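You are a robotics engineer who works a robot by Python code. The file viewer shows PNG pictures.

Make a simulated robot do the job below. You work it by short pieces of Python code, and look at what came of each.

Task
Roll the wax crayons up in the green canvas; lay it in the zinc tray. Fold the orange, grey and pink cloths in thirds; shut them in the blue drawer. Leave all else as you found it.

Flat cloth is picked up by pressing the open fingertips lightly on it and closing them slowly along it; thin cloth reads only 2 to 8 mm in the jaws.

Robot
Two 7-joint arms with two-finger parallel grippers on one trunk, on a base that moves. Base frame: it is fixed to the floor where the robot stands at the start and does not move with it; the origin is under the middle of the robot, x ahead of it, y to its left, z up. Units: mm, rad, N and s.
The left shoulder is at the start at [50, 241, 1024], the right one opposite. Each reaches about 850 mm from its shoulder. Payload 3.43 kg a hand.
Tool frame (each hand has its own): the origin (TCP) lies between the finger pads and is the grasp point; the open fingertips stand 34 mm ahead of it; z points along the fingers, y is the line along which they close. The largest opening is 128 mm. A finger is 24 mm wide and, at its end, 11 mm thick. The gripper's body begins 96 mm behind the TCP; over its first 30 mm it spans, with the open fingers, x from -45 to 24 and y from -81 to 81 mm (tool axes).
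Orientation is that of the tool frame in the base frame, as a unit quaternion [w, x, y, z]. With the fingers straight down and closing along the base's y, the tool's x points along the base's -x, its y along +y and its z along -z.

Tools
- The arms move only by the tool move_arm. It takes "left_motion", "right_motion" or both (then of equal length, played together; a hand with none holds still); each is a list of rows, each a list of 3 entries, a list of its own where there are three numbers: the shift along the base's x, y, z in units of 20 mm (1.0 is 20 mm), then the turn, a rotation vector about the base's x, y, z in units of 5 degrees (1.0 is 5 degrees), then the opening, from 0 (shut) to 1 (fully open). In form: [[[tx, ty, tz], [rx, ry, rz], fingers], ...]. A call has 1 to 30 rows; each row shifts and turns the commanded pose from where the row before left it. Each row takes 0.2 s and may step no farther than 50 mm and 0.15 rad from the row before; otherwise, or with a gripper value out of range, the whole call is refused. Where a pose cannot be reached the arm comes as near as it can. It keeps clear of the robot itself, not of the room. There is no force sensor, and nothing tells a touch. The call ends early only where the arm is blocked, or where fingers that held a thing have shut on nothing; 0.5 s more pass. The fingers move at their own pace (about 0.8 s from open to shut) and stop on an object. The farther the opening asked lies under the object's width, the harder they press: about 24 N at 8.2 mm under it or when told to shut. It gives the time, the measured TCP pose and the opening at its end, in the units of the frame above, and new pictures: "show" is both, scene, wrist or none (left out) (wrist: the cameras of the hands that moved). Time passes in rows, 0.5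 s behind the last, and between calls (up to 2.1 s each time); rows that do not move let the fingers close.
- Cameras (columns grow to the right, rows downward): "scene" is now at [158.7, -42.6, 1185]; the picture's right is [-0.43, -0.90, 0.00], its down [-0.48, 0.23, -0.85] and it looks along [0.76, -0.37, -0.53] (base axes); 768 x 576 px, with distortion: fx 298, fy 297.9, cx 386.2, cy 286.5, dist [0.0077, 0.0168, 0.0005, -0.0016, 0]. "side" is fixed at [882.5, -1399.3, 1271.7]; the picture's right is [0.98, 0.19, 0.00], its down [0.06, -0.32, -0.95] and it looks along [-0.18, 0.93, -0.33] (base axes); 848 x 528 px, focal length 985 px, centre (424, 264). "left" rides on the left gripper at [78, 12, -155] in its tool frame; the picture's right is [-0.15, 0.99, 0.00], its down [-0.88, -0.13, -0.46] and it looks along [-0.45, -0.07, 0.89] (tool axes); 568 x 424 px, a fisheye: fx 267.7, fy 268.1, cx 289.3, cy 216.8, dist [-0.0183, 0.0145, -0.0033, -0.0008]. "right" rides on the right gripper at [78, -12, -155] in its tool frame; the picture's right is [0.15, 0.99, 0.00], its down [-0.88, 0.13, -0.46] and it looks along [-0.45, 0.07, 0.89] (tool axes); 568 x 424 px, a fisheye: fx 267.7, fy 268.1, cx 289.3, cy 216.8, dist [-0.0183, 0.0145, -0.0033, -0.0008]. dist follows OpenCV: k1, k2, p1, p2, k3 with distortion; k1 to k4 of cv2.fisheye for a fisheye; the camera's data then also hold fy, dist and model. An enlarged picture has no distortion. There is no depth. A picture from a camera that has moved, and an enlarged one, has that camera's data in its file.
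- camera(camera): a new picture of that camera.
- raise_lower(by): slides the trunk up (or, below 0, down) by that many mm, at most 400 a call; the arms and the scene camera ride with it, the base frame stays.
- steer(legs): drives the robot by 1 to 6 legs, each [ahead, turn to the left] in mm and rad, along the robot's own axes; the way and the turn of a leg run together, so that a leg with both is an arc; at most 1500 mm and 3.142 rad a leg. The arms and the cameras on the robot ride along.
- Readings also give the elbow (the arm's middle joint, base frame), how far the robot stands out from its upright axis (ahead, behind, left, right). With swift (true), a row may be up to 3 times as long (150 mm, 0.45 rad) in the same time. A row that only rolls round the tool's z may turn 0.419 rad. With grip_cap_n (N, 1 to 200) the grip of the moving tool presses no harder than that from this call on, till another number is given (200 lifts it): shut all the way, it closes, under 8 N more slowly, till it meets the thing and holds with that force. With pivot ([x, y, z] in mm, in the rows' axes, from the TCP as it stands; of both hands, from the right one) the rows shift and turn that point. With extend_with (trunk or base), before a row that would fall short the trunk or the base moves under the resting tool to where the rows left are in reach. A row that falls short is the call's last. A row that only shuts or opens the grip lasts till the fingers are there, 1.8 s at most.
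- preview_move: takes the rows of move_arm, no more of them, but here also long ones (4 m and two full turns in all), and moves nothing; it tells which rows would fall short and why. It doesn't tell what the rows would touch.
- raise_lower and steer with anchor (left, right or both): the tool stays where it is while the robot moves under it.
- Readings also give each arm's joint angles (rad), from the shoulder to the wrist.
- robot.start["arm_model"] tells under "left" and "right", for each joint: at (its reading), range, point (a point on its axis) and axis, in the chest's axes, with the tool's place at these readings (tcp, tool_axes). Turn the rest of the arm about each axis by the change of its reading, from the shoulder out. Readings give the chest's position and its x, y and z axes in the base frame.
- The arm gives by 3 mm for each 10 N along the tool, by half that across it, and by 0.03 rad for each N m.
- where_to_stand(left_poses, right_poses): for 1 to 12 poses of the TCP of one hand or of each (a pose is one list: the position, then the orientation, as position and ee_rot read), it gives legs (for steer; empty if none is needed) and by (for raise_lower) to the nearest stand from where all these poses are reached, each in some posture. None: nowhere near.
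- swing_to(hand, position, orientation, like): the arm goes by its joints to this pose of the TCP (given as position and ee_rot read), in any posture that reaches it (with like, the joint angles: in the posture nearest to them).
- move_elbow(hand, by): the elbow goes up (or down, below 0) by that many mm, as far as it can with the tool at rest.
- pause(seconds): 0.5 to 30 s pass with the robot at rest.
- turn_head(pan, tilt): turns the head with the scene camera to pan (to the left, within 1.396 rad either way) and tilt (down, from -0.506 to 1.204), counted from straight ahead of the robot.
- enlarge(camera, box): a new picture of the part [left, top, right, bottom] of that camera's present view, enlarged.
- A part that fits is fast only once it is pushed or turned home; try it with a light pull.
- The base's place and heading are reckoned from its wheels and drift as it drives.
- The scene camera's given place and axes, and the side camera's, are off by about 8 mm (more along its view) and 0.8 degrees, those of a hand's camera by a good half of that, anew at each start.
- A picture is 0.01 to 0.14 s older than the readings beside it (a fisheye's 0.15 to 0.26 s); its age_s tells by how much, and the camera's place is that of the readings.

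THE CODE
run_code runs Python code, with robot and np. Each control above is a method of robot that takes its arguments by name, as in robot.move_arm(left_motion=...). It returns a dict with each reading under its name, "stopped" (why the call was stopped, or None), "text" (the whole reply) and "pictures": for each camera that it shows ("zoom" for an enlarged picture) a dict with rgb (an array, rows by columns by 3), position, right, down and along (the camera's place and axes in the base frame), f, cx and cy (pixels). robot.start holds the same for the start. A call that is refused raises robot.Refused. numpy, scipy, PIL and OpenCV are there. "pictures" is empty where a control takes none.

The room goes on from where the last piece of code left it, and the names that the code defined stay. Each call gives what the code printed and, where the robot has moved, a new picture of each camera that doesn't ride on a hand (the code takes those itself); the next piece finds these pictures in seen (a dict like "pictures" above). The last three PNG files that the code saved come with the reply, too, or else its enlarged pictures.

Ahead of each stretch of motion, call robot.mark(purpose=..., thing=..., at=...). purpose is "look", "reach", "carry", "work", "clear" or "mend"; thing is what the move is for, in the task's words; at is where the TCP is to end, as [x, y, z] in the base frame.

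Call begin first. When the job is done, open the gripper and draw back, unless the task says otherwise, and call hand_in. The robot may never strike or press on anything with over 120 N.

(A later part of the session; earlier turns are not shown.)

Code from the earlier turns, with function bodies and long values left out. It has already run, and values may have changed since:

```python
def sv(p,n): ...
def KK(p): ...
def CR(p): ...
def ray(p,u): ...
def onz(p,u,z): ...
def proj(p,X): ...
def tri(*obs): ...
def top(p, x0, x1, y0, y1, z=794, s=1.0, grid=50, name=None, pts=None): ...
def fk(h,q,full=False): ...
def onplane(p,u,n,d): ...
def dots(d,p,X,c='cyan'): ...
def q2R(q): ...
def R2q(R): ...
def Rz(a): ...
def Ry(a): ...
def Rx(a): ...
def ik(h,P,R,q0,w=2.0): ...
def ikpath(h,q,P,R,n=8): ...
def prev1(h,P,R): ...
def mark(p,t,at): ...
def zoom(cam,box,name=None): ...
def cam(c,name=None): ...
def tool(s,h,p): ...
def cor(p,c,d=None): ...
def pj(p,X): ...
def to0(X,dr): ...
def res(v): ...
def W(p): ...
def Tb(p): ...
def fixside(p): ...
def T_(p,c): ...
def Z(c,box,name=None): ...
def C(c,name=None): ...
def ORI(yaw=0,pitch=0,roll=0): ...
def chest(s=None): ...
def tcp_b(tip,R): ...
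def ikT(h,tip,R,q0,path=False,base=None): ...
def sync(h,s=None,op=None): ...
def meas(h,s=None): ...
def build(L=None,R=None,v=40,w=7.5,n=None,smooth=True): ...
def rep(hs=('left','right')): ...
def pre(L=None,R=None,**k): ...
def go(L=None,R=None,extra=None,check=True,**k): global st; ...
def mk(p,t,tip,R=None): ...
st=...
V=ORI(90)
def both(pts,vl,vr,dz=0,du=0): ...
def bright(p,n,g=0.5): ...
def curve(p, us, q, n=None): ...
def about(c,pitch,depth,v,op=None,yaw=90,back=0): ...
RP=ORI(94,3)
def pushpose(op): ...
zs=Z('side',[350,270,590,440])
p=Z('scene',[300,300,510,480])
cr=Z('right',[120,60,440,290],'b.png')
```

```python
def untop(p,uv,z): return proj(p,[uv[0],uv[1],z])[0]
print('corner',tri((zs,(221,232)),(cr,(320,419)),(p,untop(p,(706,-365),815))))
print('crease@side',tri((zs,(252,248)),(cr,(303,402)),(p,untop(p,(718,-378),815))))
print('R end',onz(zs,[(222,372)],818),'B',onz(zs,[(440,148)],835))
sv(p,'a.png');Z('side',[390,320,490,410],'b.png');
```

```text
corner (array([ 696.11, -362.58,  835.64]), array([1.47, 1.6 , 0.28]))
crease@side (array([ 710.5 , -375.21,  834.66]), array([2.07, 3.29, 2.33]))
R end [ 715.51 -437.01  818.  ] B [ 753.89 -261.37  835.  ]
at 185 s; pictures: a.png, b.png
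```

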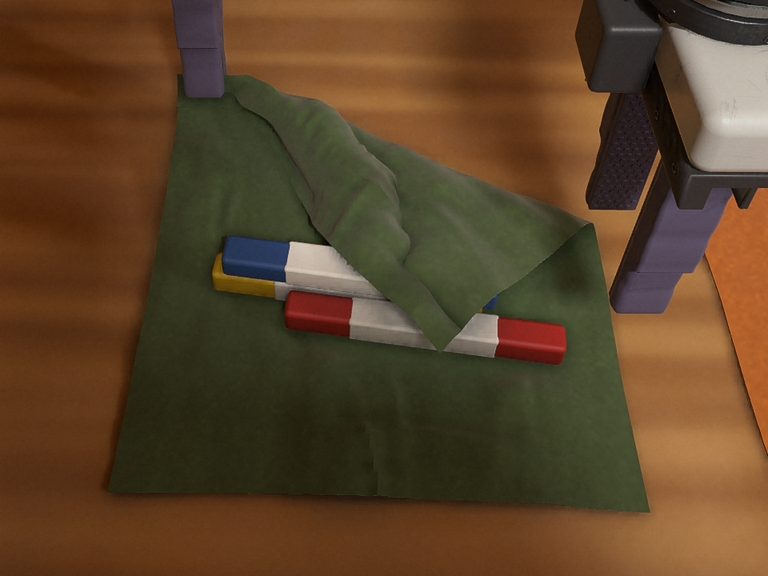

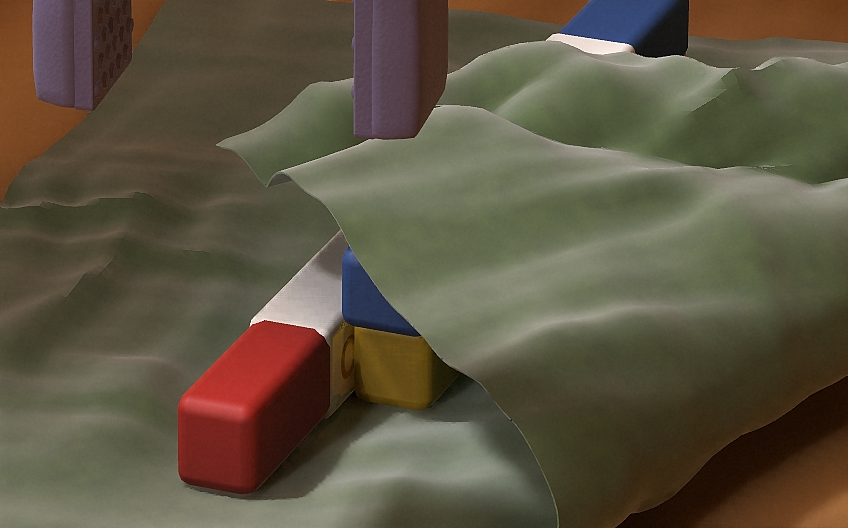

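```python
R45=ORI(90,44);tgt=np.array([716,-363,834.])
mk('mend','green canvas',tgt,R45)
go(R=[(tgt-32*R45[:,2]+[8,-14,14],R45,36),(tgt,R45,36),(None,None,0)],n=[6,3,1],extra=dict(grip_cap_n=200))
Z('side',[360,300,520,420],'a.png');cr=Z('right',[170,60,400,290],'b.png')
```

```text
10 rows: every row is in reach
right tip [ 715.17 -363.07  834.12] err [-0.83 -0.07  0.12] ang 0.4 open 1.5 q [ 1.75  0.13 -2.23  2.33  0.66 -1.53  0.85]
at 188 s; pictures: scene, side, a.png, b.png
```

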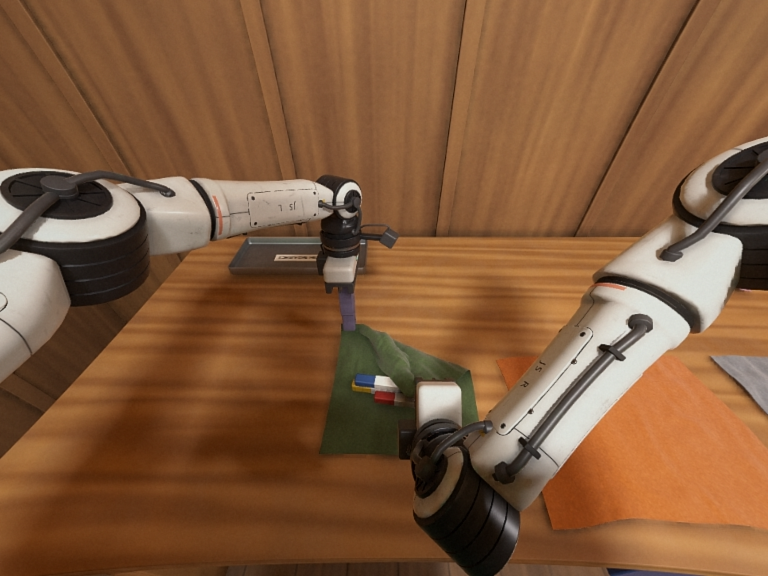

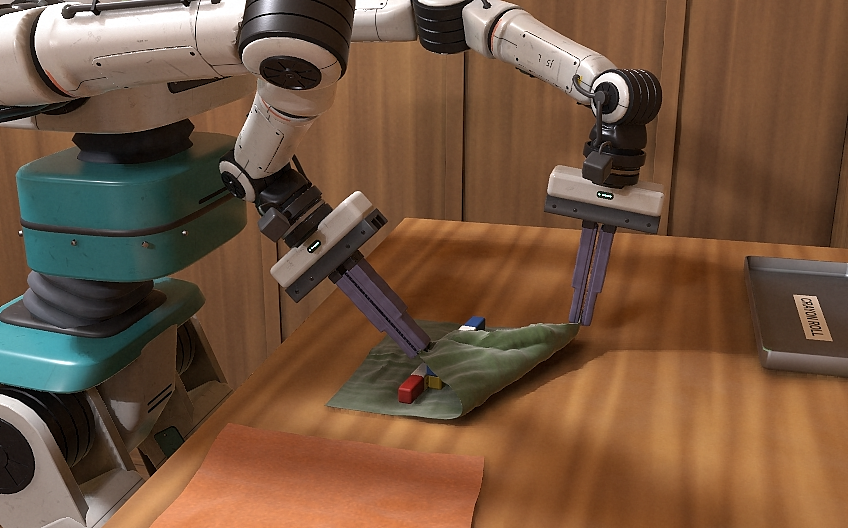

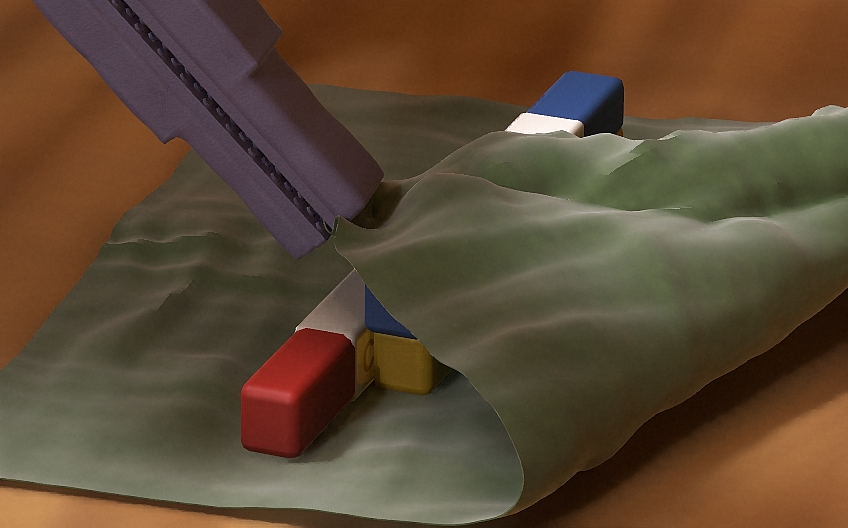

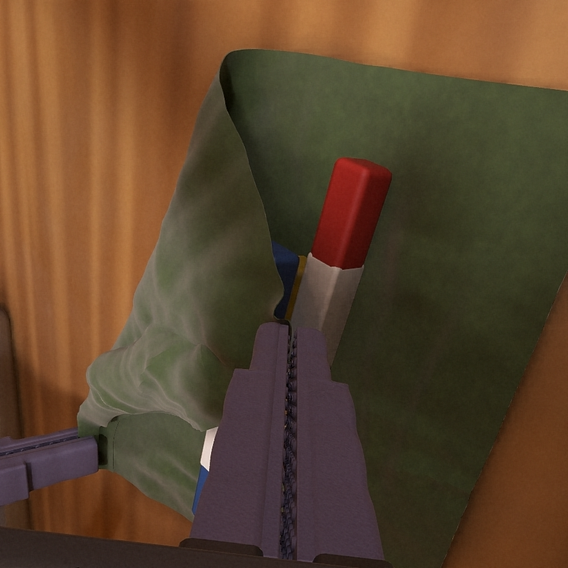

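```python
mk('mend','green canvas',[905,-450,820],ORI(90,-3))
go(R=[([735,-378,880],ORI(90,32),None),([795,-412,905],ORI(90,15),None),([862,-440,875],ORI(90,3),None),([906,-450,820],ORI(90,-3),None)],n=[3,3,3,3])
zs=Z('side',[370,280,650,450]);bright(zs,'a.png',0.7);p=Z('scene',[300,290,510,480]);top(p,600,960,-490,-170,z=803,s=2.4,grid=20,name='c.png');cl=Z('left',[170,20,400,290],'b.png')
```

```text
12 rows: every row is in reach
right tip [ 905.02 -449.62  820.74] err [-0.98  0.38  0.74] ang 0.5 open 1.5 q [ 1.61  0.23 -1.94  0.86  1.87 -1.36 -0.99]
at 191 s; pictures: scene, side, a.png, c.png, b.png
```

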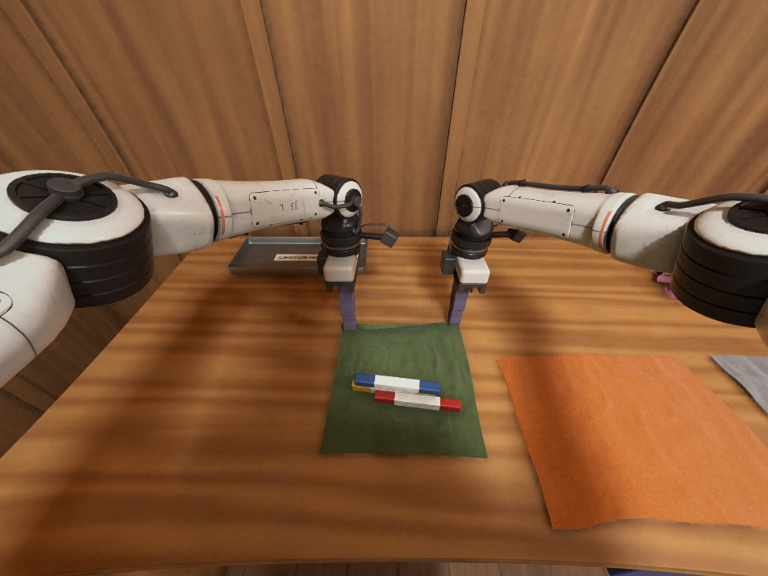

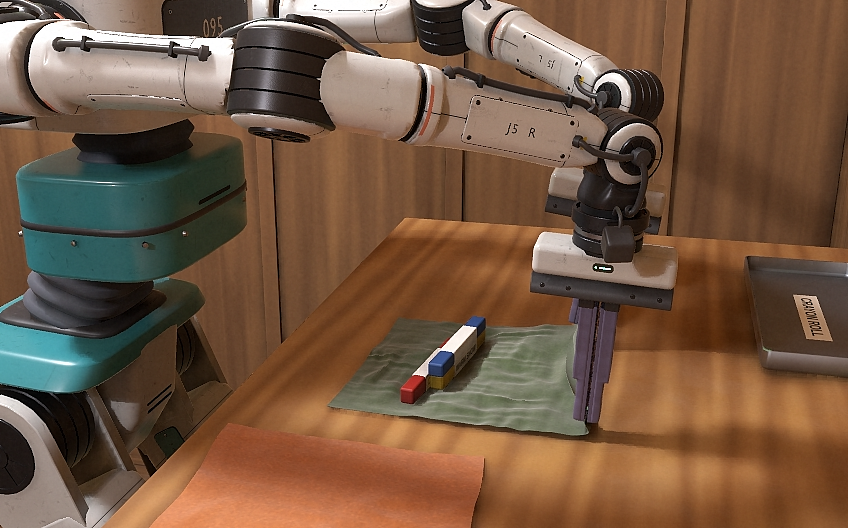

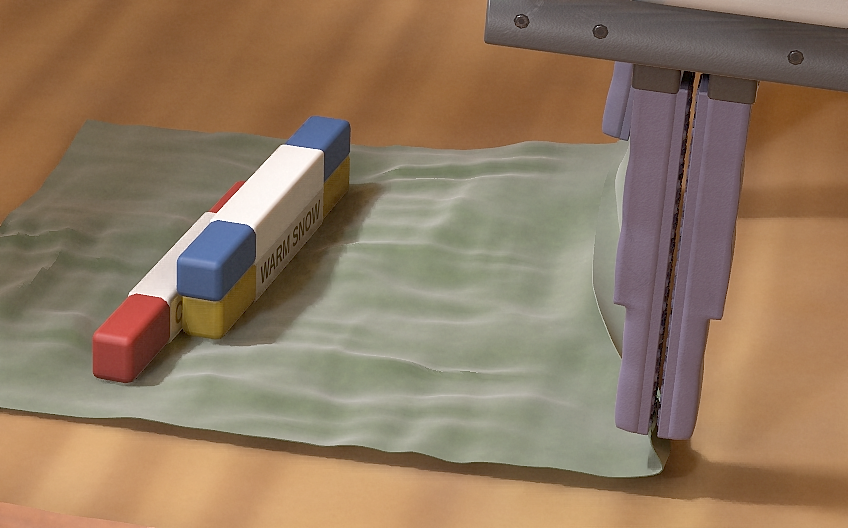

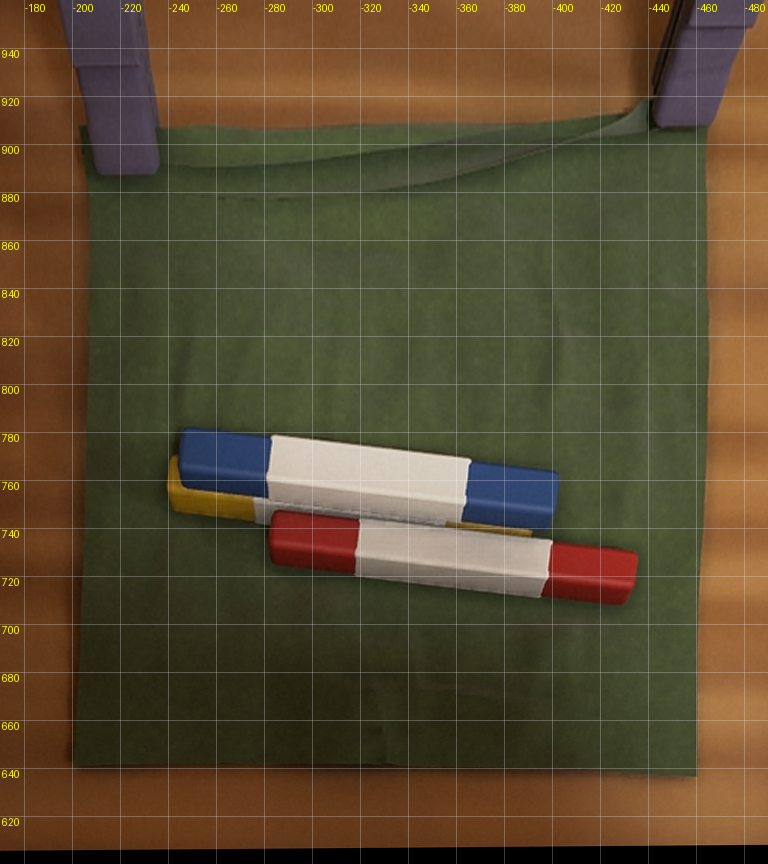

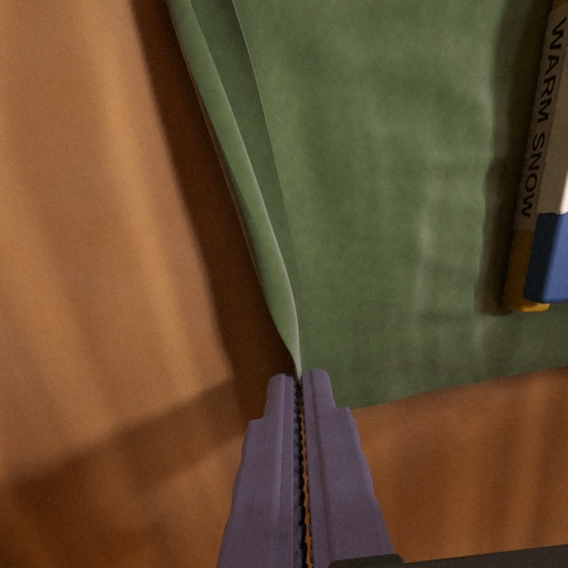

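```python
mk('mend','wax crayons',[748,-335,862],ORI(84))
go(R=[(None,None,20)],n=[1],check=False)
go(R=[([895,-452,862],V,28),([750,-345,865],ORI(84),32)],L=[([876,-226,829],ORI(90,-8,-4),None),([878,-226,828],ORI(90,-8,-14),None)],n=[2,6])
cr=Z('right',[170,40,400,290],'b.png');zs=Z('side',[370,280,650,450]);bright(zs,'a.png',0.7)
```

```text
right tip [ 905.05 -450.21  820.54] err [-0.95 -0.21  0.54] ang 0.2 open 19.6 q [ 1.61  0.23 -1.94  0.86  1.87 -1.37 -0.99]
8 rows: every row is in reach
left tip [ 878.57 -227.58  829.38] err [ 0.57 -1.58  1.38] ang 0.4 open 2.6 q [ 1.61  0.24 -1.93  0.89 -1.02  1.31 -1.05]
right tip [ 748.82 -345.23  865.8 ] err [-1.18 -0.23  0.8 ] ang 0.2 open 30.6 q [ 1.86  0.28 -1.98  1.67  1.83 -1.23 -0.18]
at 194 s; pictures: scene, side, b.png, a.png
```

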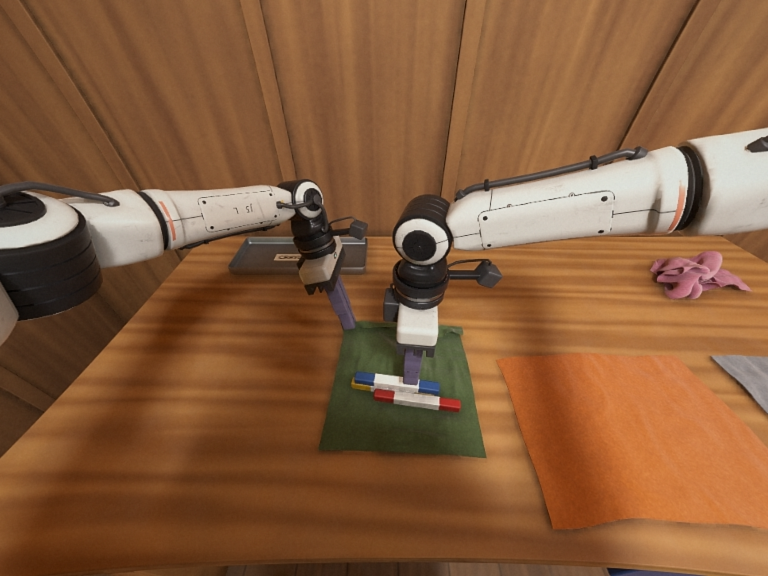

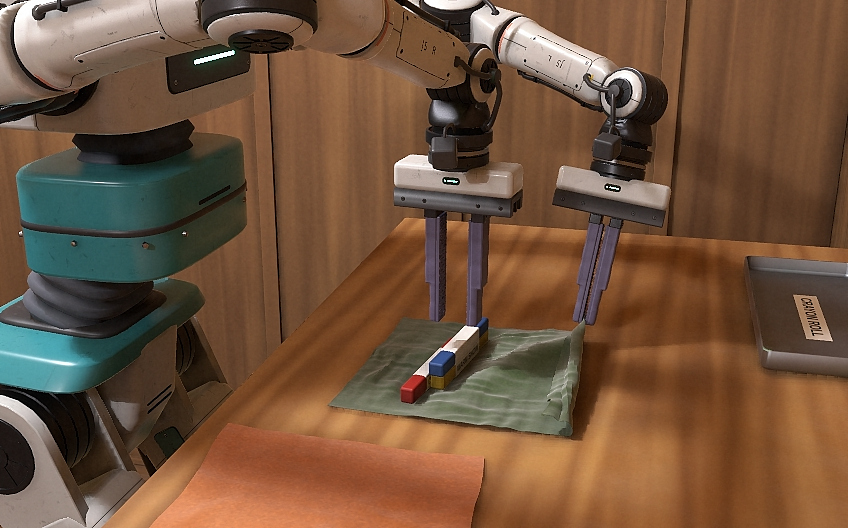

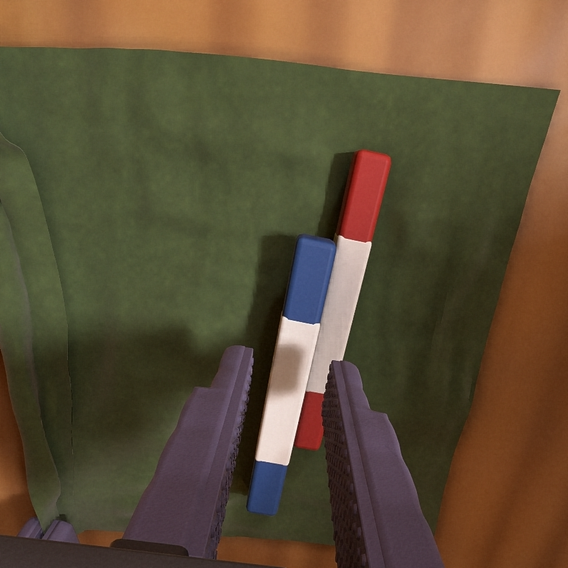

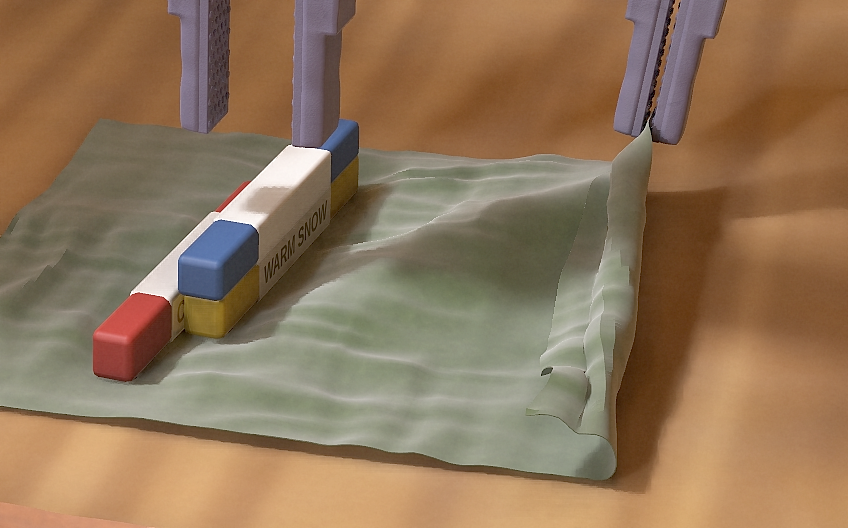

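```python
eB=onz(cr,[(315,237),(263,514)],835.5);eR=onz(cr,[(373,151),(308,448)],818.5);print(eB,eR)
aB=np.degrees(np.arctan2(eB[1,0]-eB[0,0],eB[1,1]-eB[0,1]));cB=eB.mean(0);print(aB,cB)
RB=ORI(90-aB);nB=Rz(-aB)@np.array([1.,0,0]);tB=Rz(-aB)@np.array([0,1.,0])
g=cB-12*tB+[0.8,0,0];g[2]=823
mk('mend','wax crayons',g,RB)
go(L=[(None,None,22),([868,-205,870],ORI(90,0,-10),30),([835,-120,880],ORI(90,20,0),36)],R=[(g+[0,0,28],RB,30),(g+[0,0,8],RB,30),(g,RB,28)],n=[2,2,3])
go(R=[(None,None,0)],n=[1],extra=dict(grip_cap_n=10),check=False)
assert 14<st['right_opening']<20
g2=g+32*nB
go(R=[(g+[0,0,5]+4*nB,RB,None),(g2+[0,0,4],RB,None),(g2+[0,0,-17.5],RB,None)],n=[1,2,2])
cr=Z('right',[170,40,400,290],'b.png');zs=Z('side',[370,280,650,450]);bright(zs,'a.png',0.7)
```

```text
[[ 741.89 -398.96  835.5 ]
 [ 761.03 -253.38  835.5 ]] [[ 719.14 -432.1   818.5 ]
 [ 737.74 -286.79  818.5 ]]
7.489531793659175 [ 751.46 -326.17  835.5 ]
7 rows: every row is in reach
left tip [ 835.87 -120.82  881.56] err [ 0.87 -0.82  1.56] ang 0.2 open 34.5 q [ 2.02  0.66 -2.19  1.9  -1.7   1.02 -0.31]
right tip [ 750.23 -338.48  823.7 ] err [-0.46 -0.41  0.7 ] ang 0.2 open 27.5 q [ 1.78  0.24 -2.02  1.64  1.76 -1.17 -0.13]
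right tip [ 750.19 -338.53  823.5 ] err [-0.5  -0.46  0.5 ] ang 0.2 open 17.3 q [ 1.77  0.24 -2.02  1.64  1.76 -1.17 -0.13]
5 rows: every row is in reach
right tip [ 781.22 -342.38  805.6 ] err [-1.21 -0.14  0.1 ] ang 0.2 open 17.3 q [ 1.72  0.21 -2.03  1.5   1.76 -1.16 -0.23]
at 199 s; pictures: scene, side, b.png, a.png
```

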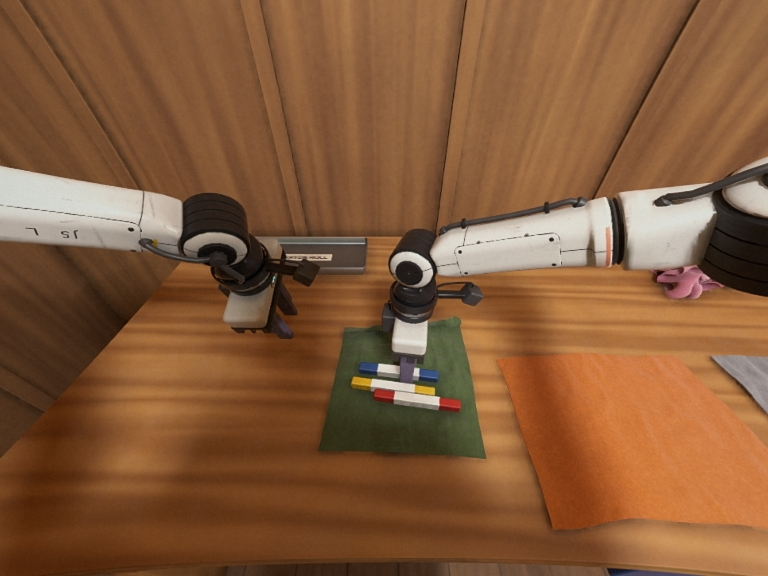

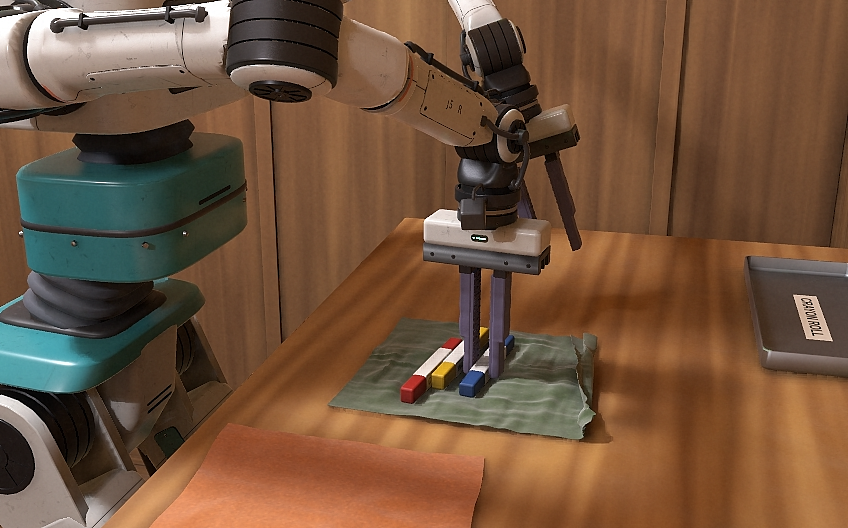

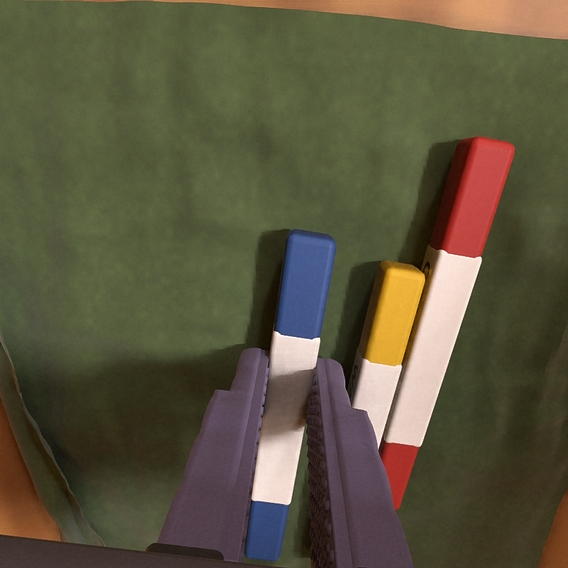

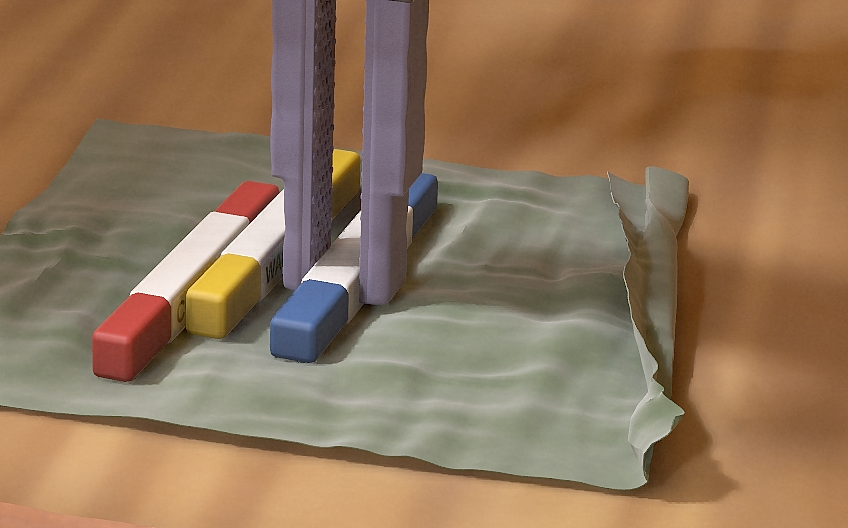

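```python
eY=onz(cr,[(404,263)],818.5);eR=onz(cr,[(487,139)],818.5);eB=onz(cr,[(312,232)],816.5);print(eY,eR,eB,(eY-eR)@tB,(eY-eB)@tB)
dR=(eY-eR)@tB;dB=(eY-eB)@tB
g3=g2+dB*tB;g3[2]=806.5
p0=eR-(12+7)*tB-1.5*nB+[1,0,0];p0[2]=805
p1=p0+(7+dR)*tB
mk('mend','wax crayons',p1,RB)
go(R=[(g3,RB,None),(None,None,24),(g3+[0,0,24],RB,22),(p0+[0,0,27],RB,4),(p0,RB,4),(p1,RB,4)],n=[1,1,2,4,2,4],extra=dict(grip_cap_n=200),smooth=False)
cen=eY+62*tB+7*nB+[1,0,0];cen[2]=805
go(R=[(p1-4*tB+[0,0,26],RB,20),(cen+[0,0,27],RB,80)],n=[2,3])
cr=Z('right',[150,40,420,290],'b.png');zs=Z('side',[370,280,650,450]);bright(zs,'a.png',0.7)
```

```text
[ 743.41 -392.79  818.5 ] [ 722.3  -430.11  818.5 ] [ 775.2  -401.94  816.5 ] 39.75222241080421 4.921448485018088
14 rows: every row is in reach
right tip [ 724.83 -401.74  806.  ] err [-0.6   0.66  1.  ] ang 0.2 open 4.9 q [ 1.79  0.43 -2.09  1.84  1.67 -1.11 -0.11]
5 rows: every row is in reach
right tip [ 758.56 -331.65  833.2 ] err [-0.87  0.58  1.2 ] ang 0.3 open 79.9 q [ 1.79  0.21 -2.    1.59  1.79 -1.19 -0.16]
at 204 s; pictures: scene, side, b.png, a.png
```

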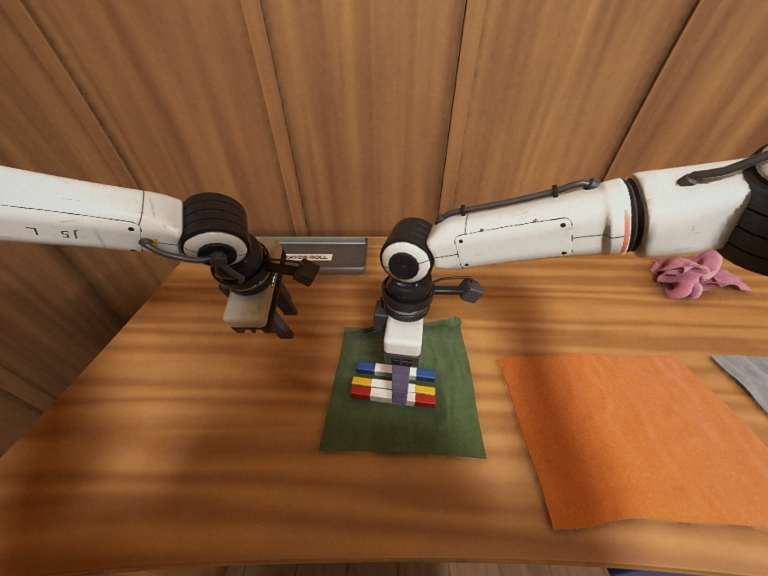

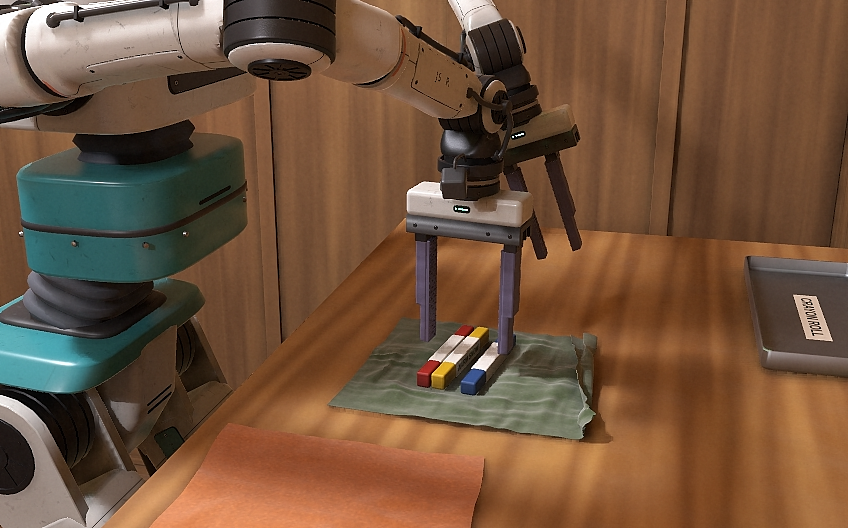

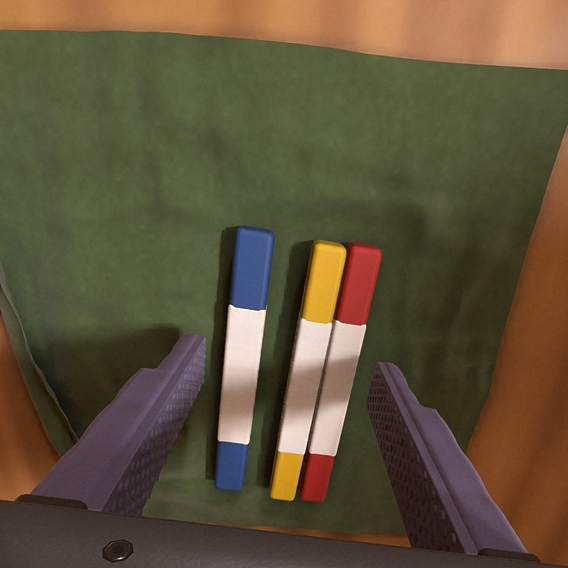

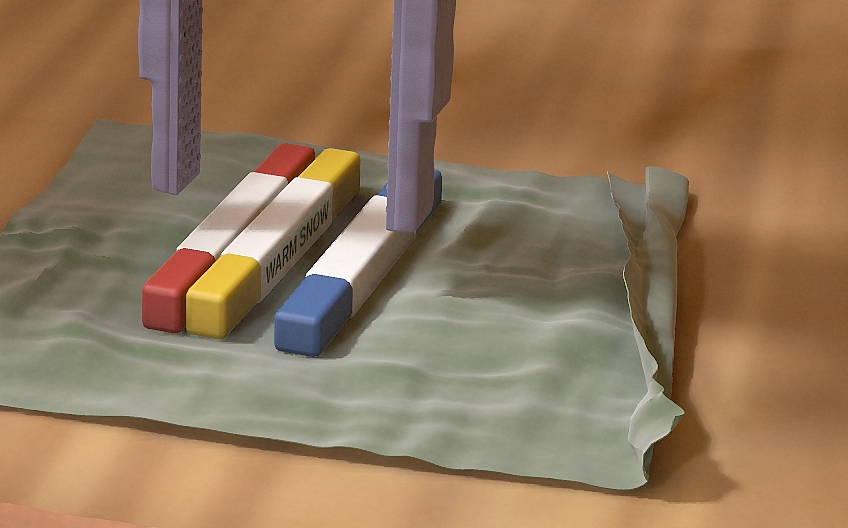

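```python
e=onz(cr,[(362,243),(314,500),(255,227),(228,489)],817.5);print(e);cen=e.mean(0)+[1.2,0,0];cen[2]=804.5;print(cen)
mk('mend','wax crayons',[813,-333,805],ORI(88.5))
go(R=[(cen+[0,0,20],RB,80),(cen,RB,78)],n=[1,2])
assert meas('right')[0][2]<807
go(R=[(None,None,0)],n=[1],extra=dict(grip_cap_n=10),check=False)
assert 46<st['right_opening']<53
VS=ORI(88.5)
go(R=[(cen+[3,0,8],RB,None),([808,-332,812],VS,None),([814,-333,805],VS,None)],n=[1,3,2])
cr=Z('right',[130,40,420,290],'b.png');zs=Z('side',[450,280,650,450]);bright(zs,'a.png',0.7);p=Z('scene',[300,290,510,480]);top(p,600,980,-490,-170,z=803,s=2.4,grid=20,name='c.png');
```

```text
[[ 727.61 -389.12  817.5 ]
 [ 743.64 -241.55  817.5 ]
 [ 775.65 -394.95  817.5 ]
 [ 795.65 -249.07  817.5 ]]
[ 761.84 -318.67  804.5 ]
3 rows: every row is in reach
right tip [ 760.89 -318.47  805.4 ] err [-0.95  0.2   0.9 ] ang 0.3 open 76.8 q [ 1.72  0.17 -2.02  1.53  1.76 -1.16 -0.15]
right tip [ 760.79 -318.47  805.5 ] err [-1.05  0.2   1.  ] ang 0.3 open 49.5 q [ 1.72  0.17 -2.02  1.53  1.76 -1.16 -0.15]
6 rows: every row is in reach
right tip [ 813.57 -333.01  805.6 ] err [-0.43 -0.01  0.6 ] ang 0.3 open 49.5 q [ 1.68  0.15 -2.    1.31  1.8  -1.2  -0.46]
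at 213 s; pictures: scene, side, b.png, a.png, c.png
```

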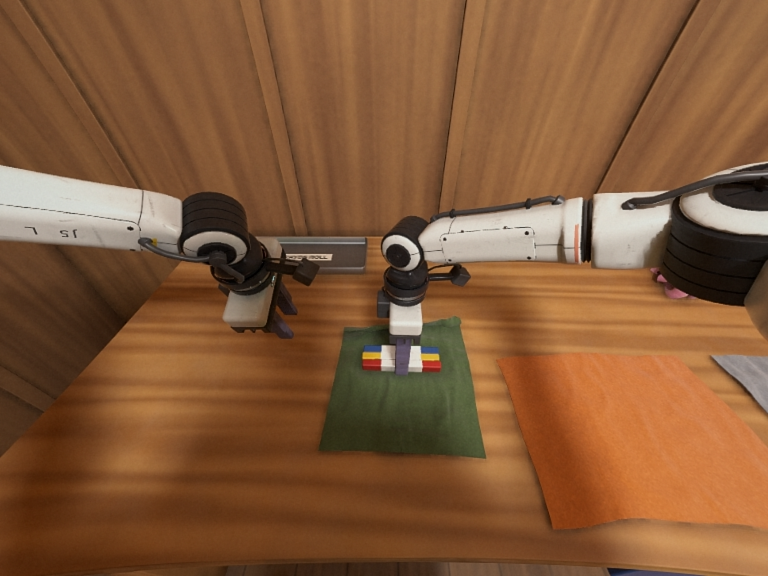

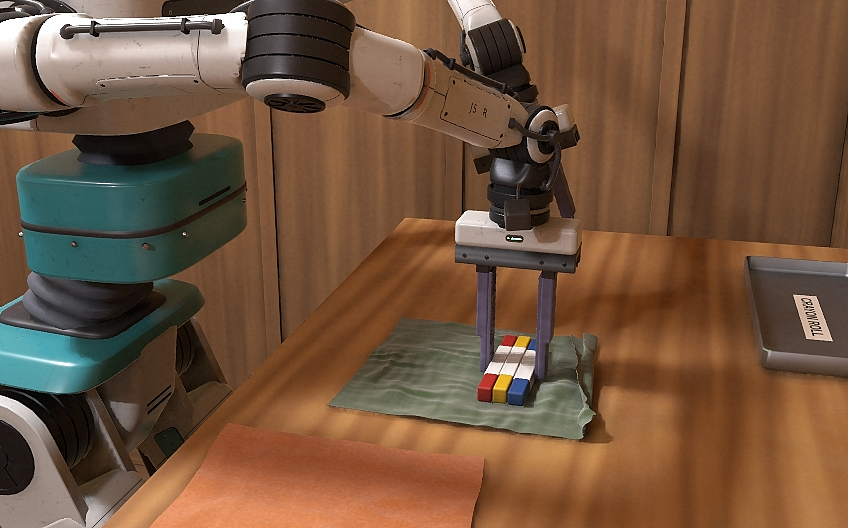

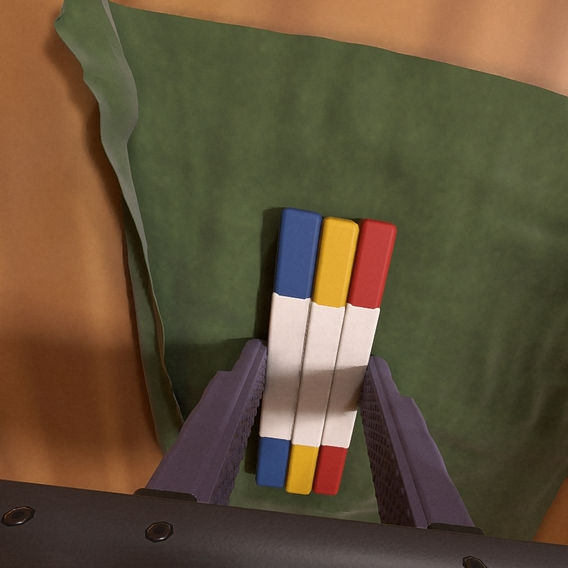

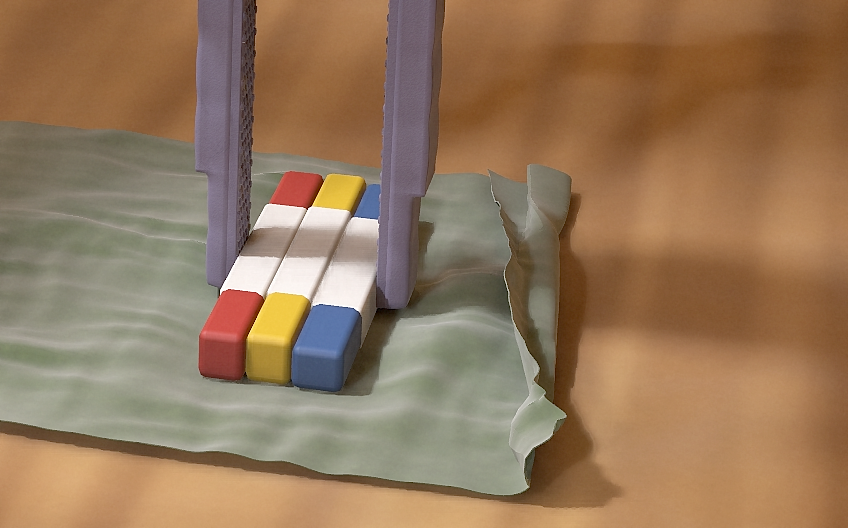

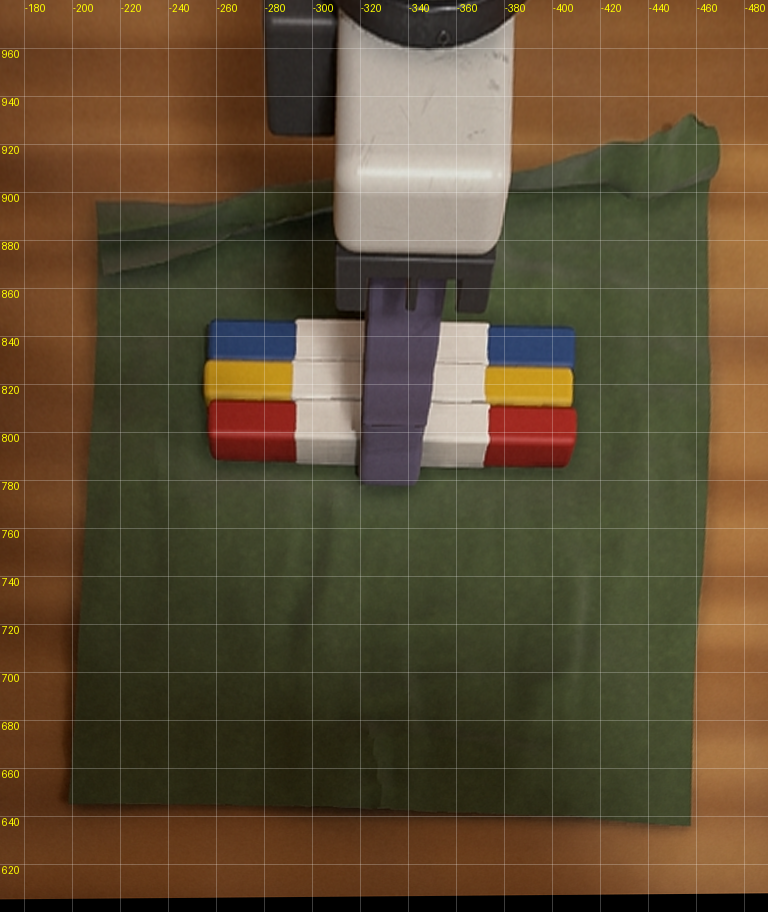

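```python
mk('reach','green canvas',[890,-434,862],V)
go(R=[(None,None,60)],n=[1],check=False,extra=dict(grip_cap_n=200))
go(R=[([815,-335,845],VS,56),([888,-434,868],V,34)],L=[([835,-135,878],ORI(90,24),36),([828,-232,862],ORI(90,30),34)],n=[2,4])
cr=Z('right',[170,60,400,290],'b.png');cl=Z('left',[170,20,400,290],'c.png');zs=Z('side',[500,290,640,450]);bright(zs,'a.png',0.7)
```

```text
right tip [ 813.56 -332.91  805.6 ] err [-0.44  0.09  0.6 ] ang 0.3 open 60.4 q [ 1.68  0.15 -2.    1.31  1.8  -1.2  -0.46]
6 rows: every row is in reach
left tip [ 827.96 -233.27  862.86] err [-0.04 -1.27  0.86] ang 0.2 open 34.5 q [ 1.91  0.34 -2.14  1.94 -2.    1.07  0.2 ]
right tip [ 887.15 -434.47  868.3 ] err [-0.85 -0.47  0.3 ] ang 0.3 open 34.3 q [ 1.73  0.3  -1.94  1.11  1.86 -1.36 -0.83]
at 216 s; pictures: scene, side, b.png, c.png, a.png
```

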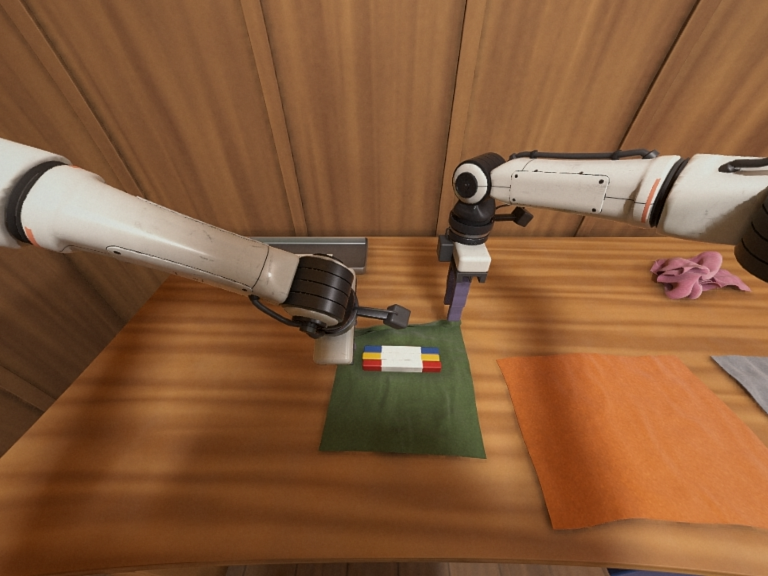

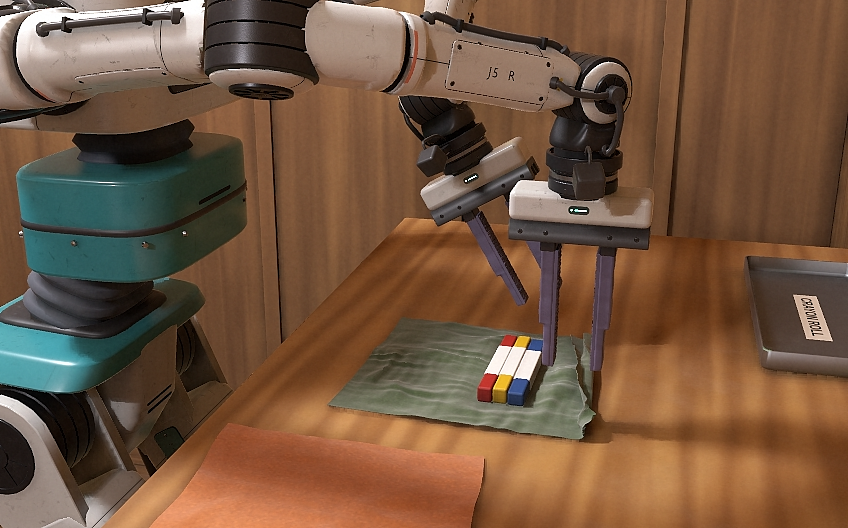

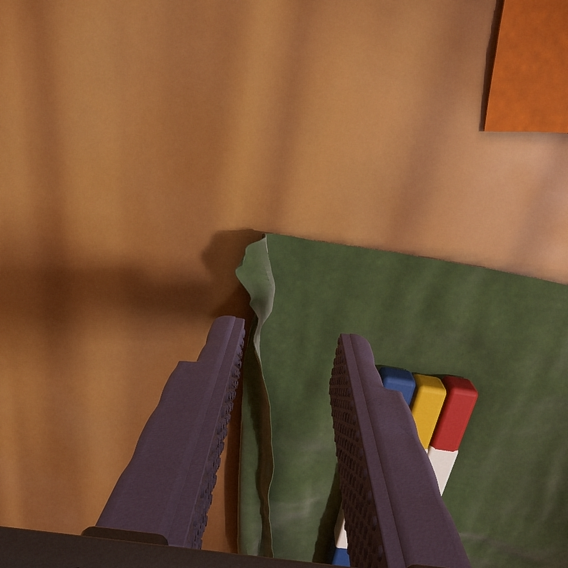

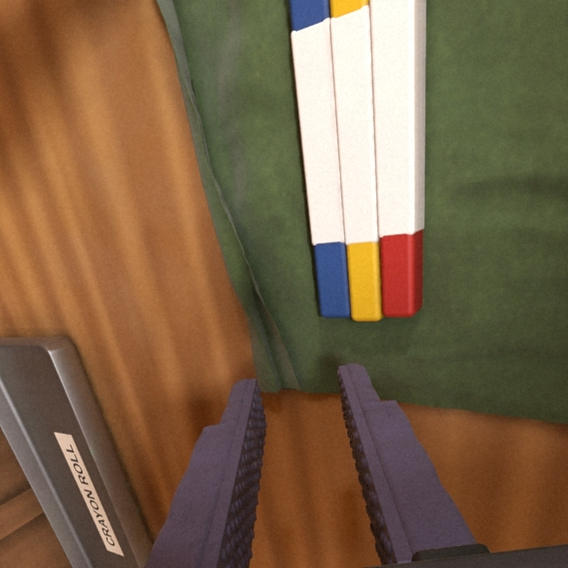

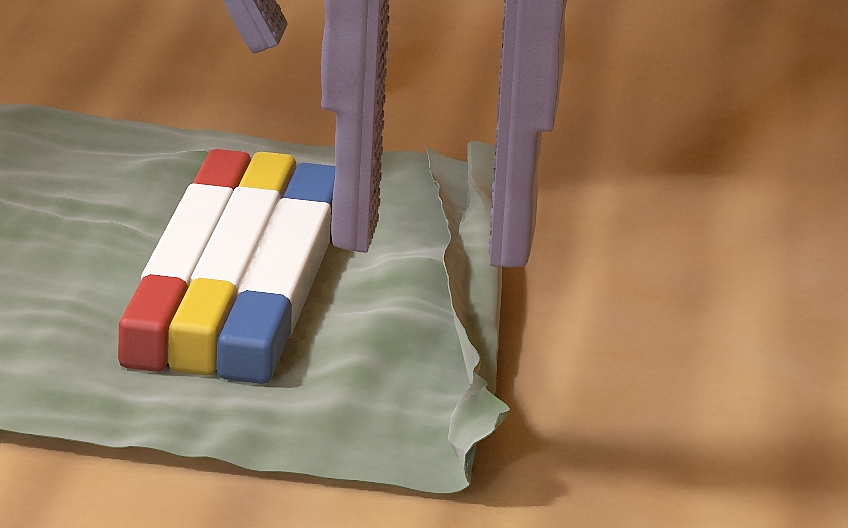

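```python
print('L corner',tri((zs,(428,149)),(cl,(300,390))), 'L crease',tri((zs,(467,163)),(cl,(283,390))))
print('R corner',tri((zs,(509,410)),(cr,(236,271))),'R edge',tri((zs,(479,363)),(cr,(254,342))))
for u in [(438,190),(448,240),(447,285),(465,335)]:
    print([np.round(onplane(zs,[u],[0,1,0],v)) for v in(-240,-300,-360,-400)])
print(onz(cl,[(262,300),(240,245),(215,180)],818),onz(cr,[(258,365),(270,420),(272,480)],828))
```

```text
L corner (array([ 864.91, -208.64,  803.55]), array([1.45, 1.45])) L crease (array([ 879.83, -206.19,  799.05]), array([2.19, 2.19]))
R corner (array([ 914.35, -451.62,  822.48]), array([0.27, 0.27])) R edge (array([ 902.68, -419.28,  820.89]), array([0.52, 0.52]))
[array([ 871., -240.,  800.]), array([ 876., -300.,  826.]), array([ 882., -360.,  852.]), array([ 885., -400.,  869.])]
[array([ 876., -240.,  781.]), array([ 881., -300.,  807.]), array([ 886., -360.,  834.]), array([ 889., -400.,  852.])]
[array([ 876., -240.,  763.]), array([ 881., -300.,  791.]), array([ 886., -360.,  818.]), array([ 890., -400.,  837.])]
[array([ 884., -240.,  743.]), array([ 888., -300.,  772.]), array([ 893., -360.,  801.]), array([ 896., -400.,  820.])]
[[ 872.54 -265.84  818.  ]
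 [ 880.19 -294.15  818.  ]
 [ 887.88 -324.84  818.  ]] [[ 899.89 -411.03  828.  ]
 [ 890.7  -382.75  828.  ]
 [ 885.15 -347.3   828.  ]]
at 216 s; pictures: none, as the robot has not moved
```

```python
mk('reach','green canvas',[898,-408,808],V)
go(R=[([897,-410,840],V,30),([898,-408,807],V,28),(None,None,0)],L=[([835,-205,862],ORI(90,26),34),None,None],n=[2,3,1])
mk('work','green canvas',[890,-408,862],V)
go(R=[([906,-408,830],V,None),([893,-408,864],V,None)],n=[2,3])
cr=Z('right',[170,60,400,330],'b.png');cl=Z('left',[170,20,400,290],'c.png');zs=Z('side',[500,290,640,450]);bright(zs,'a.png',0.7);p=Z('scene',[320,290,490,400]);sv(p,'b.png')
```

```text
6 rows: every row is in reach
left tip [ 835.7  -206.52  863.51] err [ 0.7  -1.52  1.51] ang 0.5 open 34.5 q [ 1.92  0.43 -2.15  1.9  -1.9   1.02  0.02]
right tip [ 897.52 -408.02  807.8 ] err [-0.48 -0.02  0.8 ] ang 0.3 open 1.7 q [ 1.61  0.18 -1.97  0.95  1.85 -1.28 -0.85]
5 rows: every row is in reach
right tip [ 892.19 -407.77  864.8 ] err [-0.81  0.23  0.8 ] ang 0.3 open 1.7 q [ 1.7   0.22 -1.92  1.03  1.85 -1.37 -0.82]
at 219 s; pictures: scene, side, c.png, a.png, b.png
```

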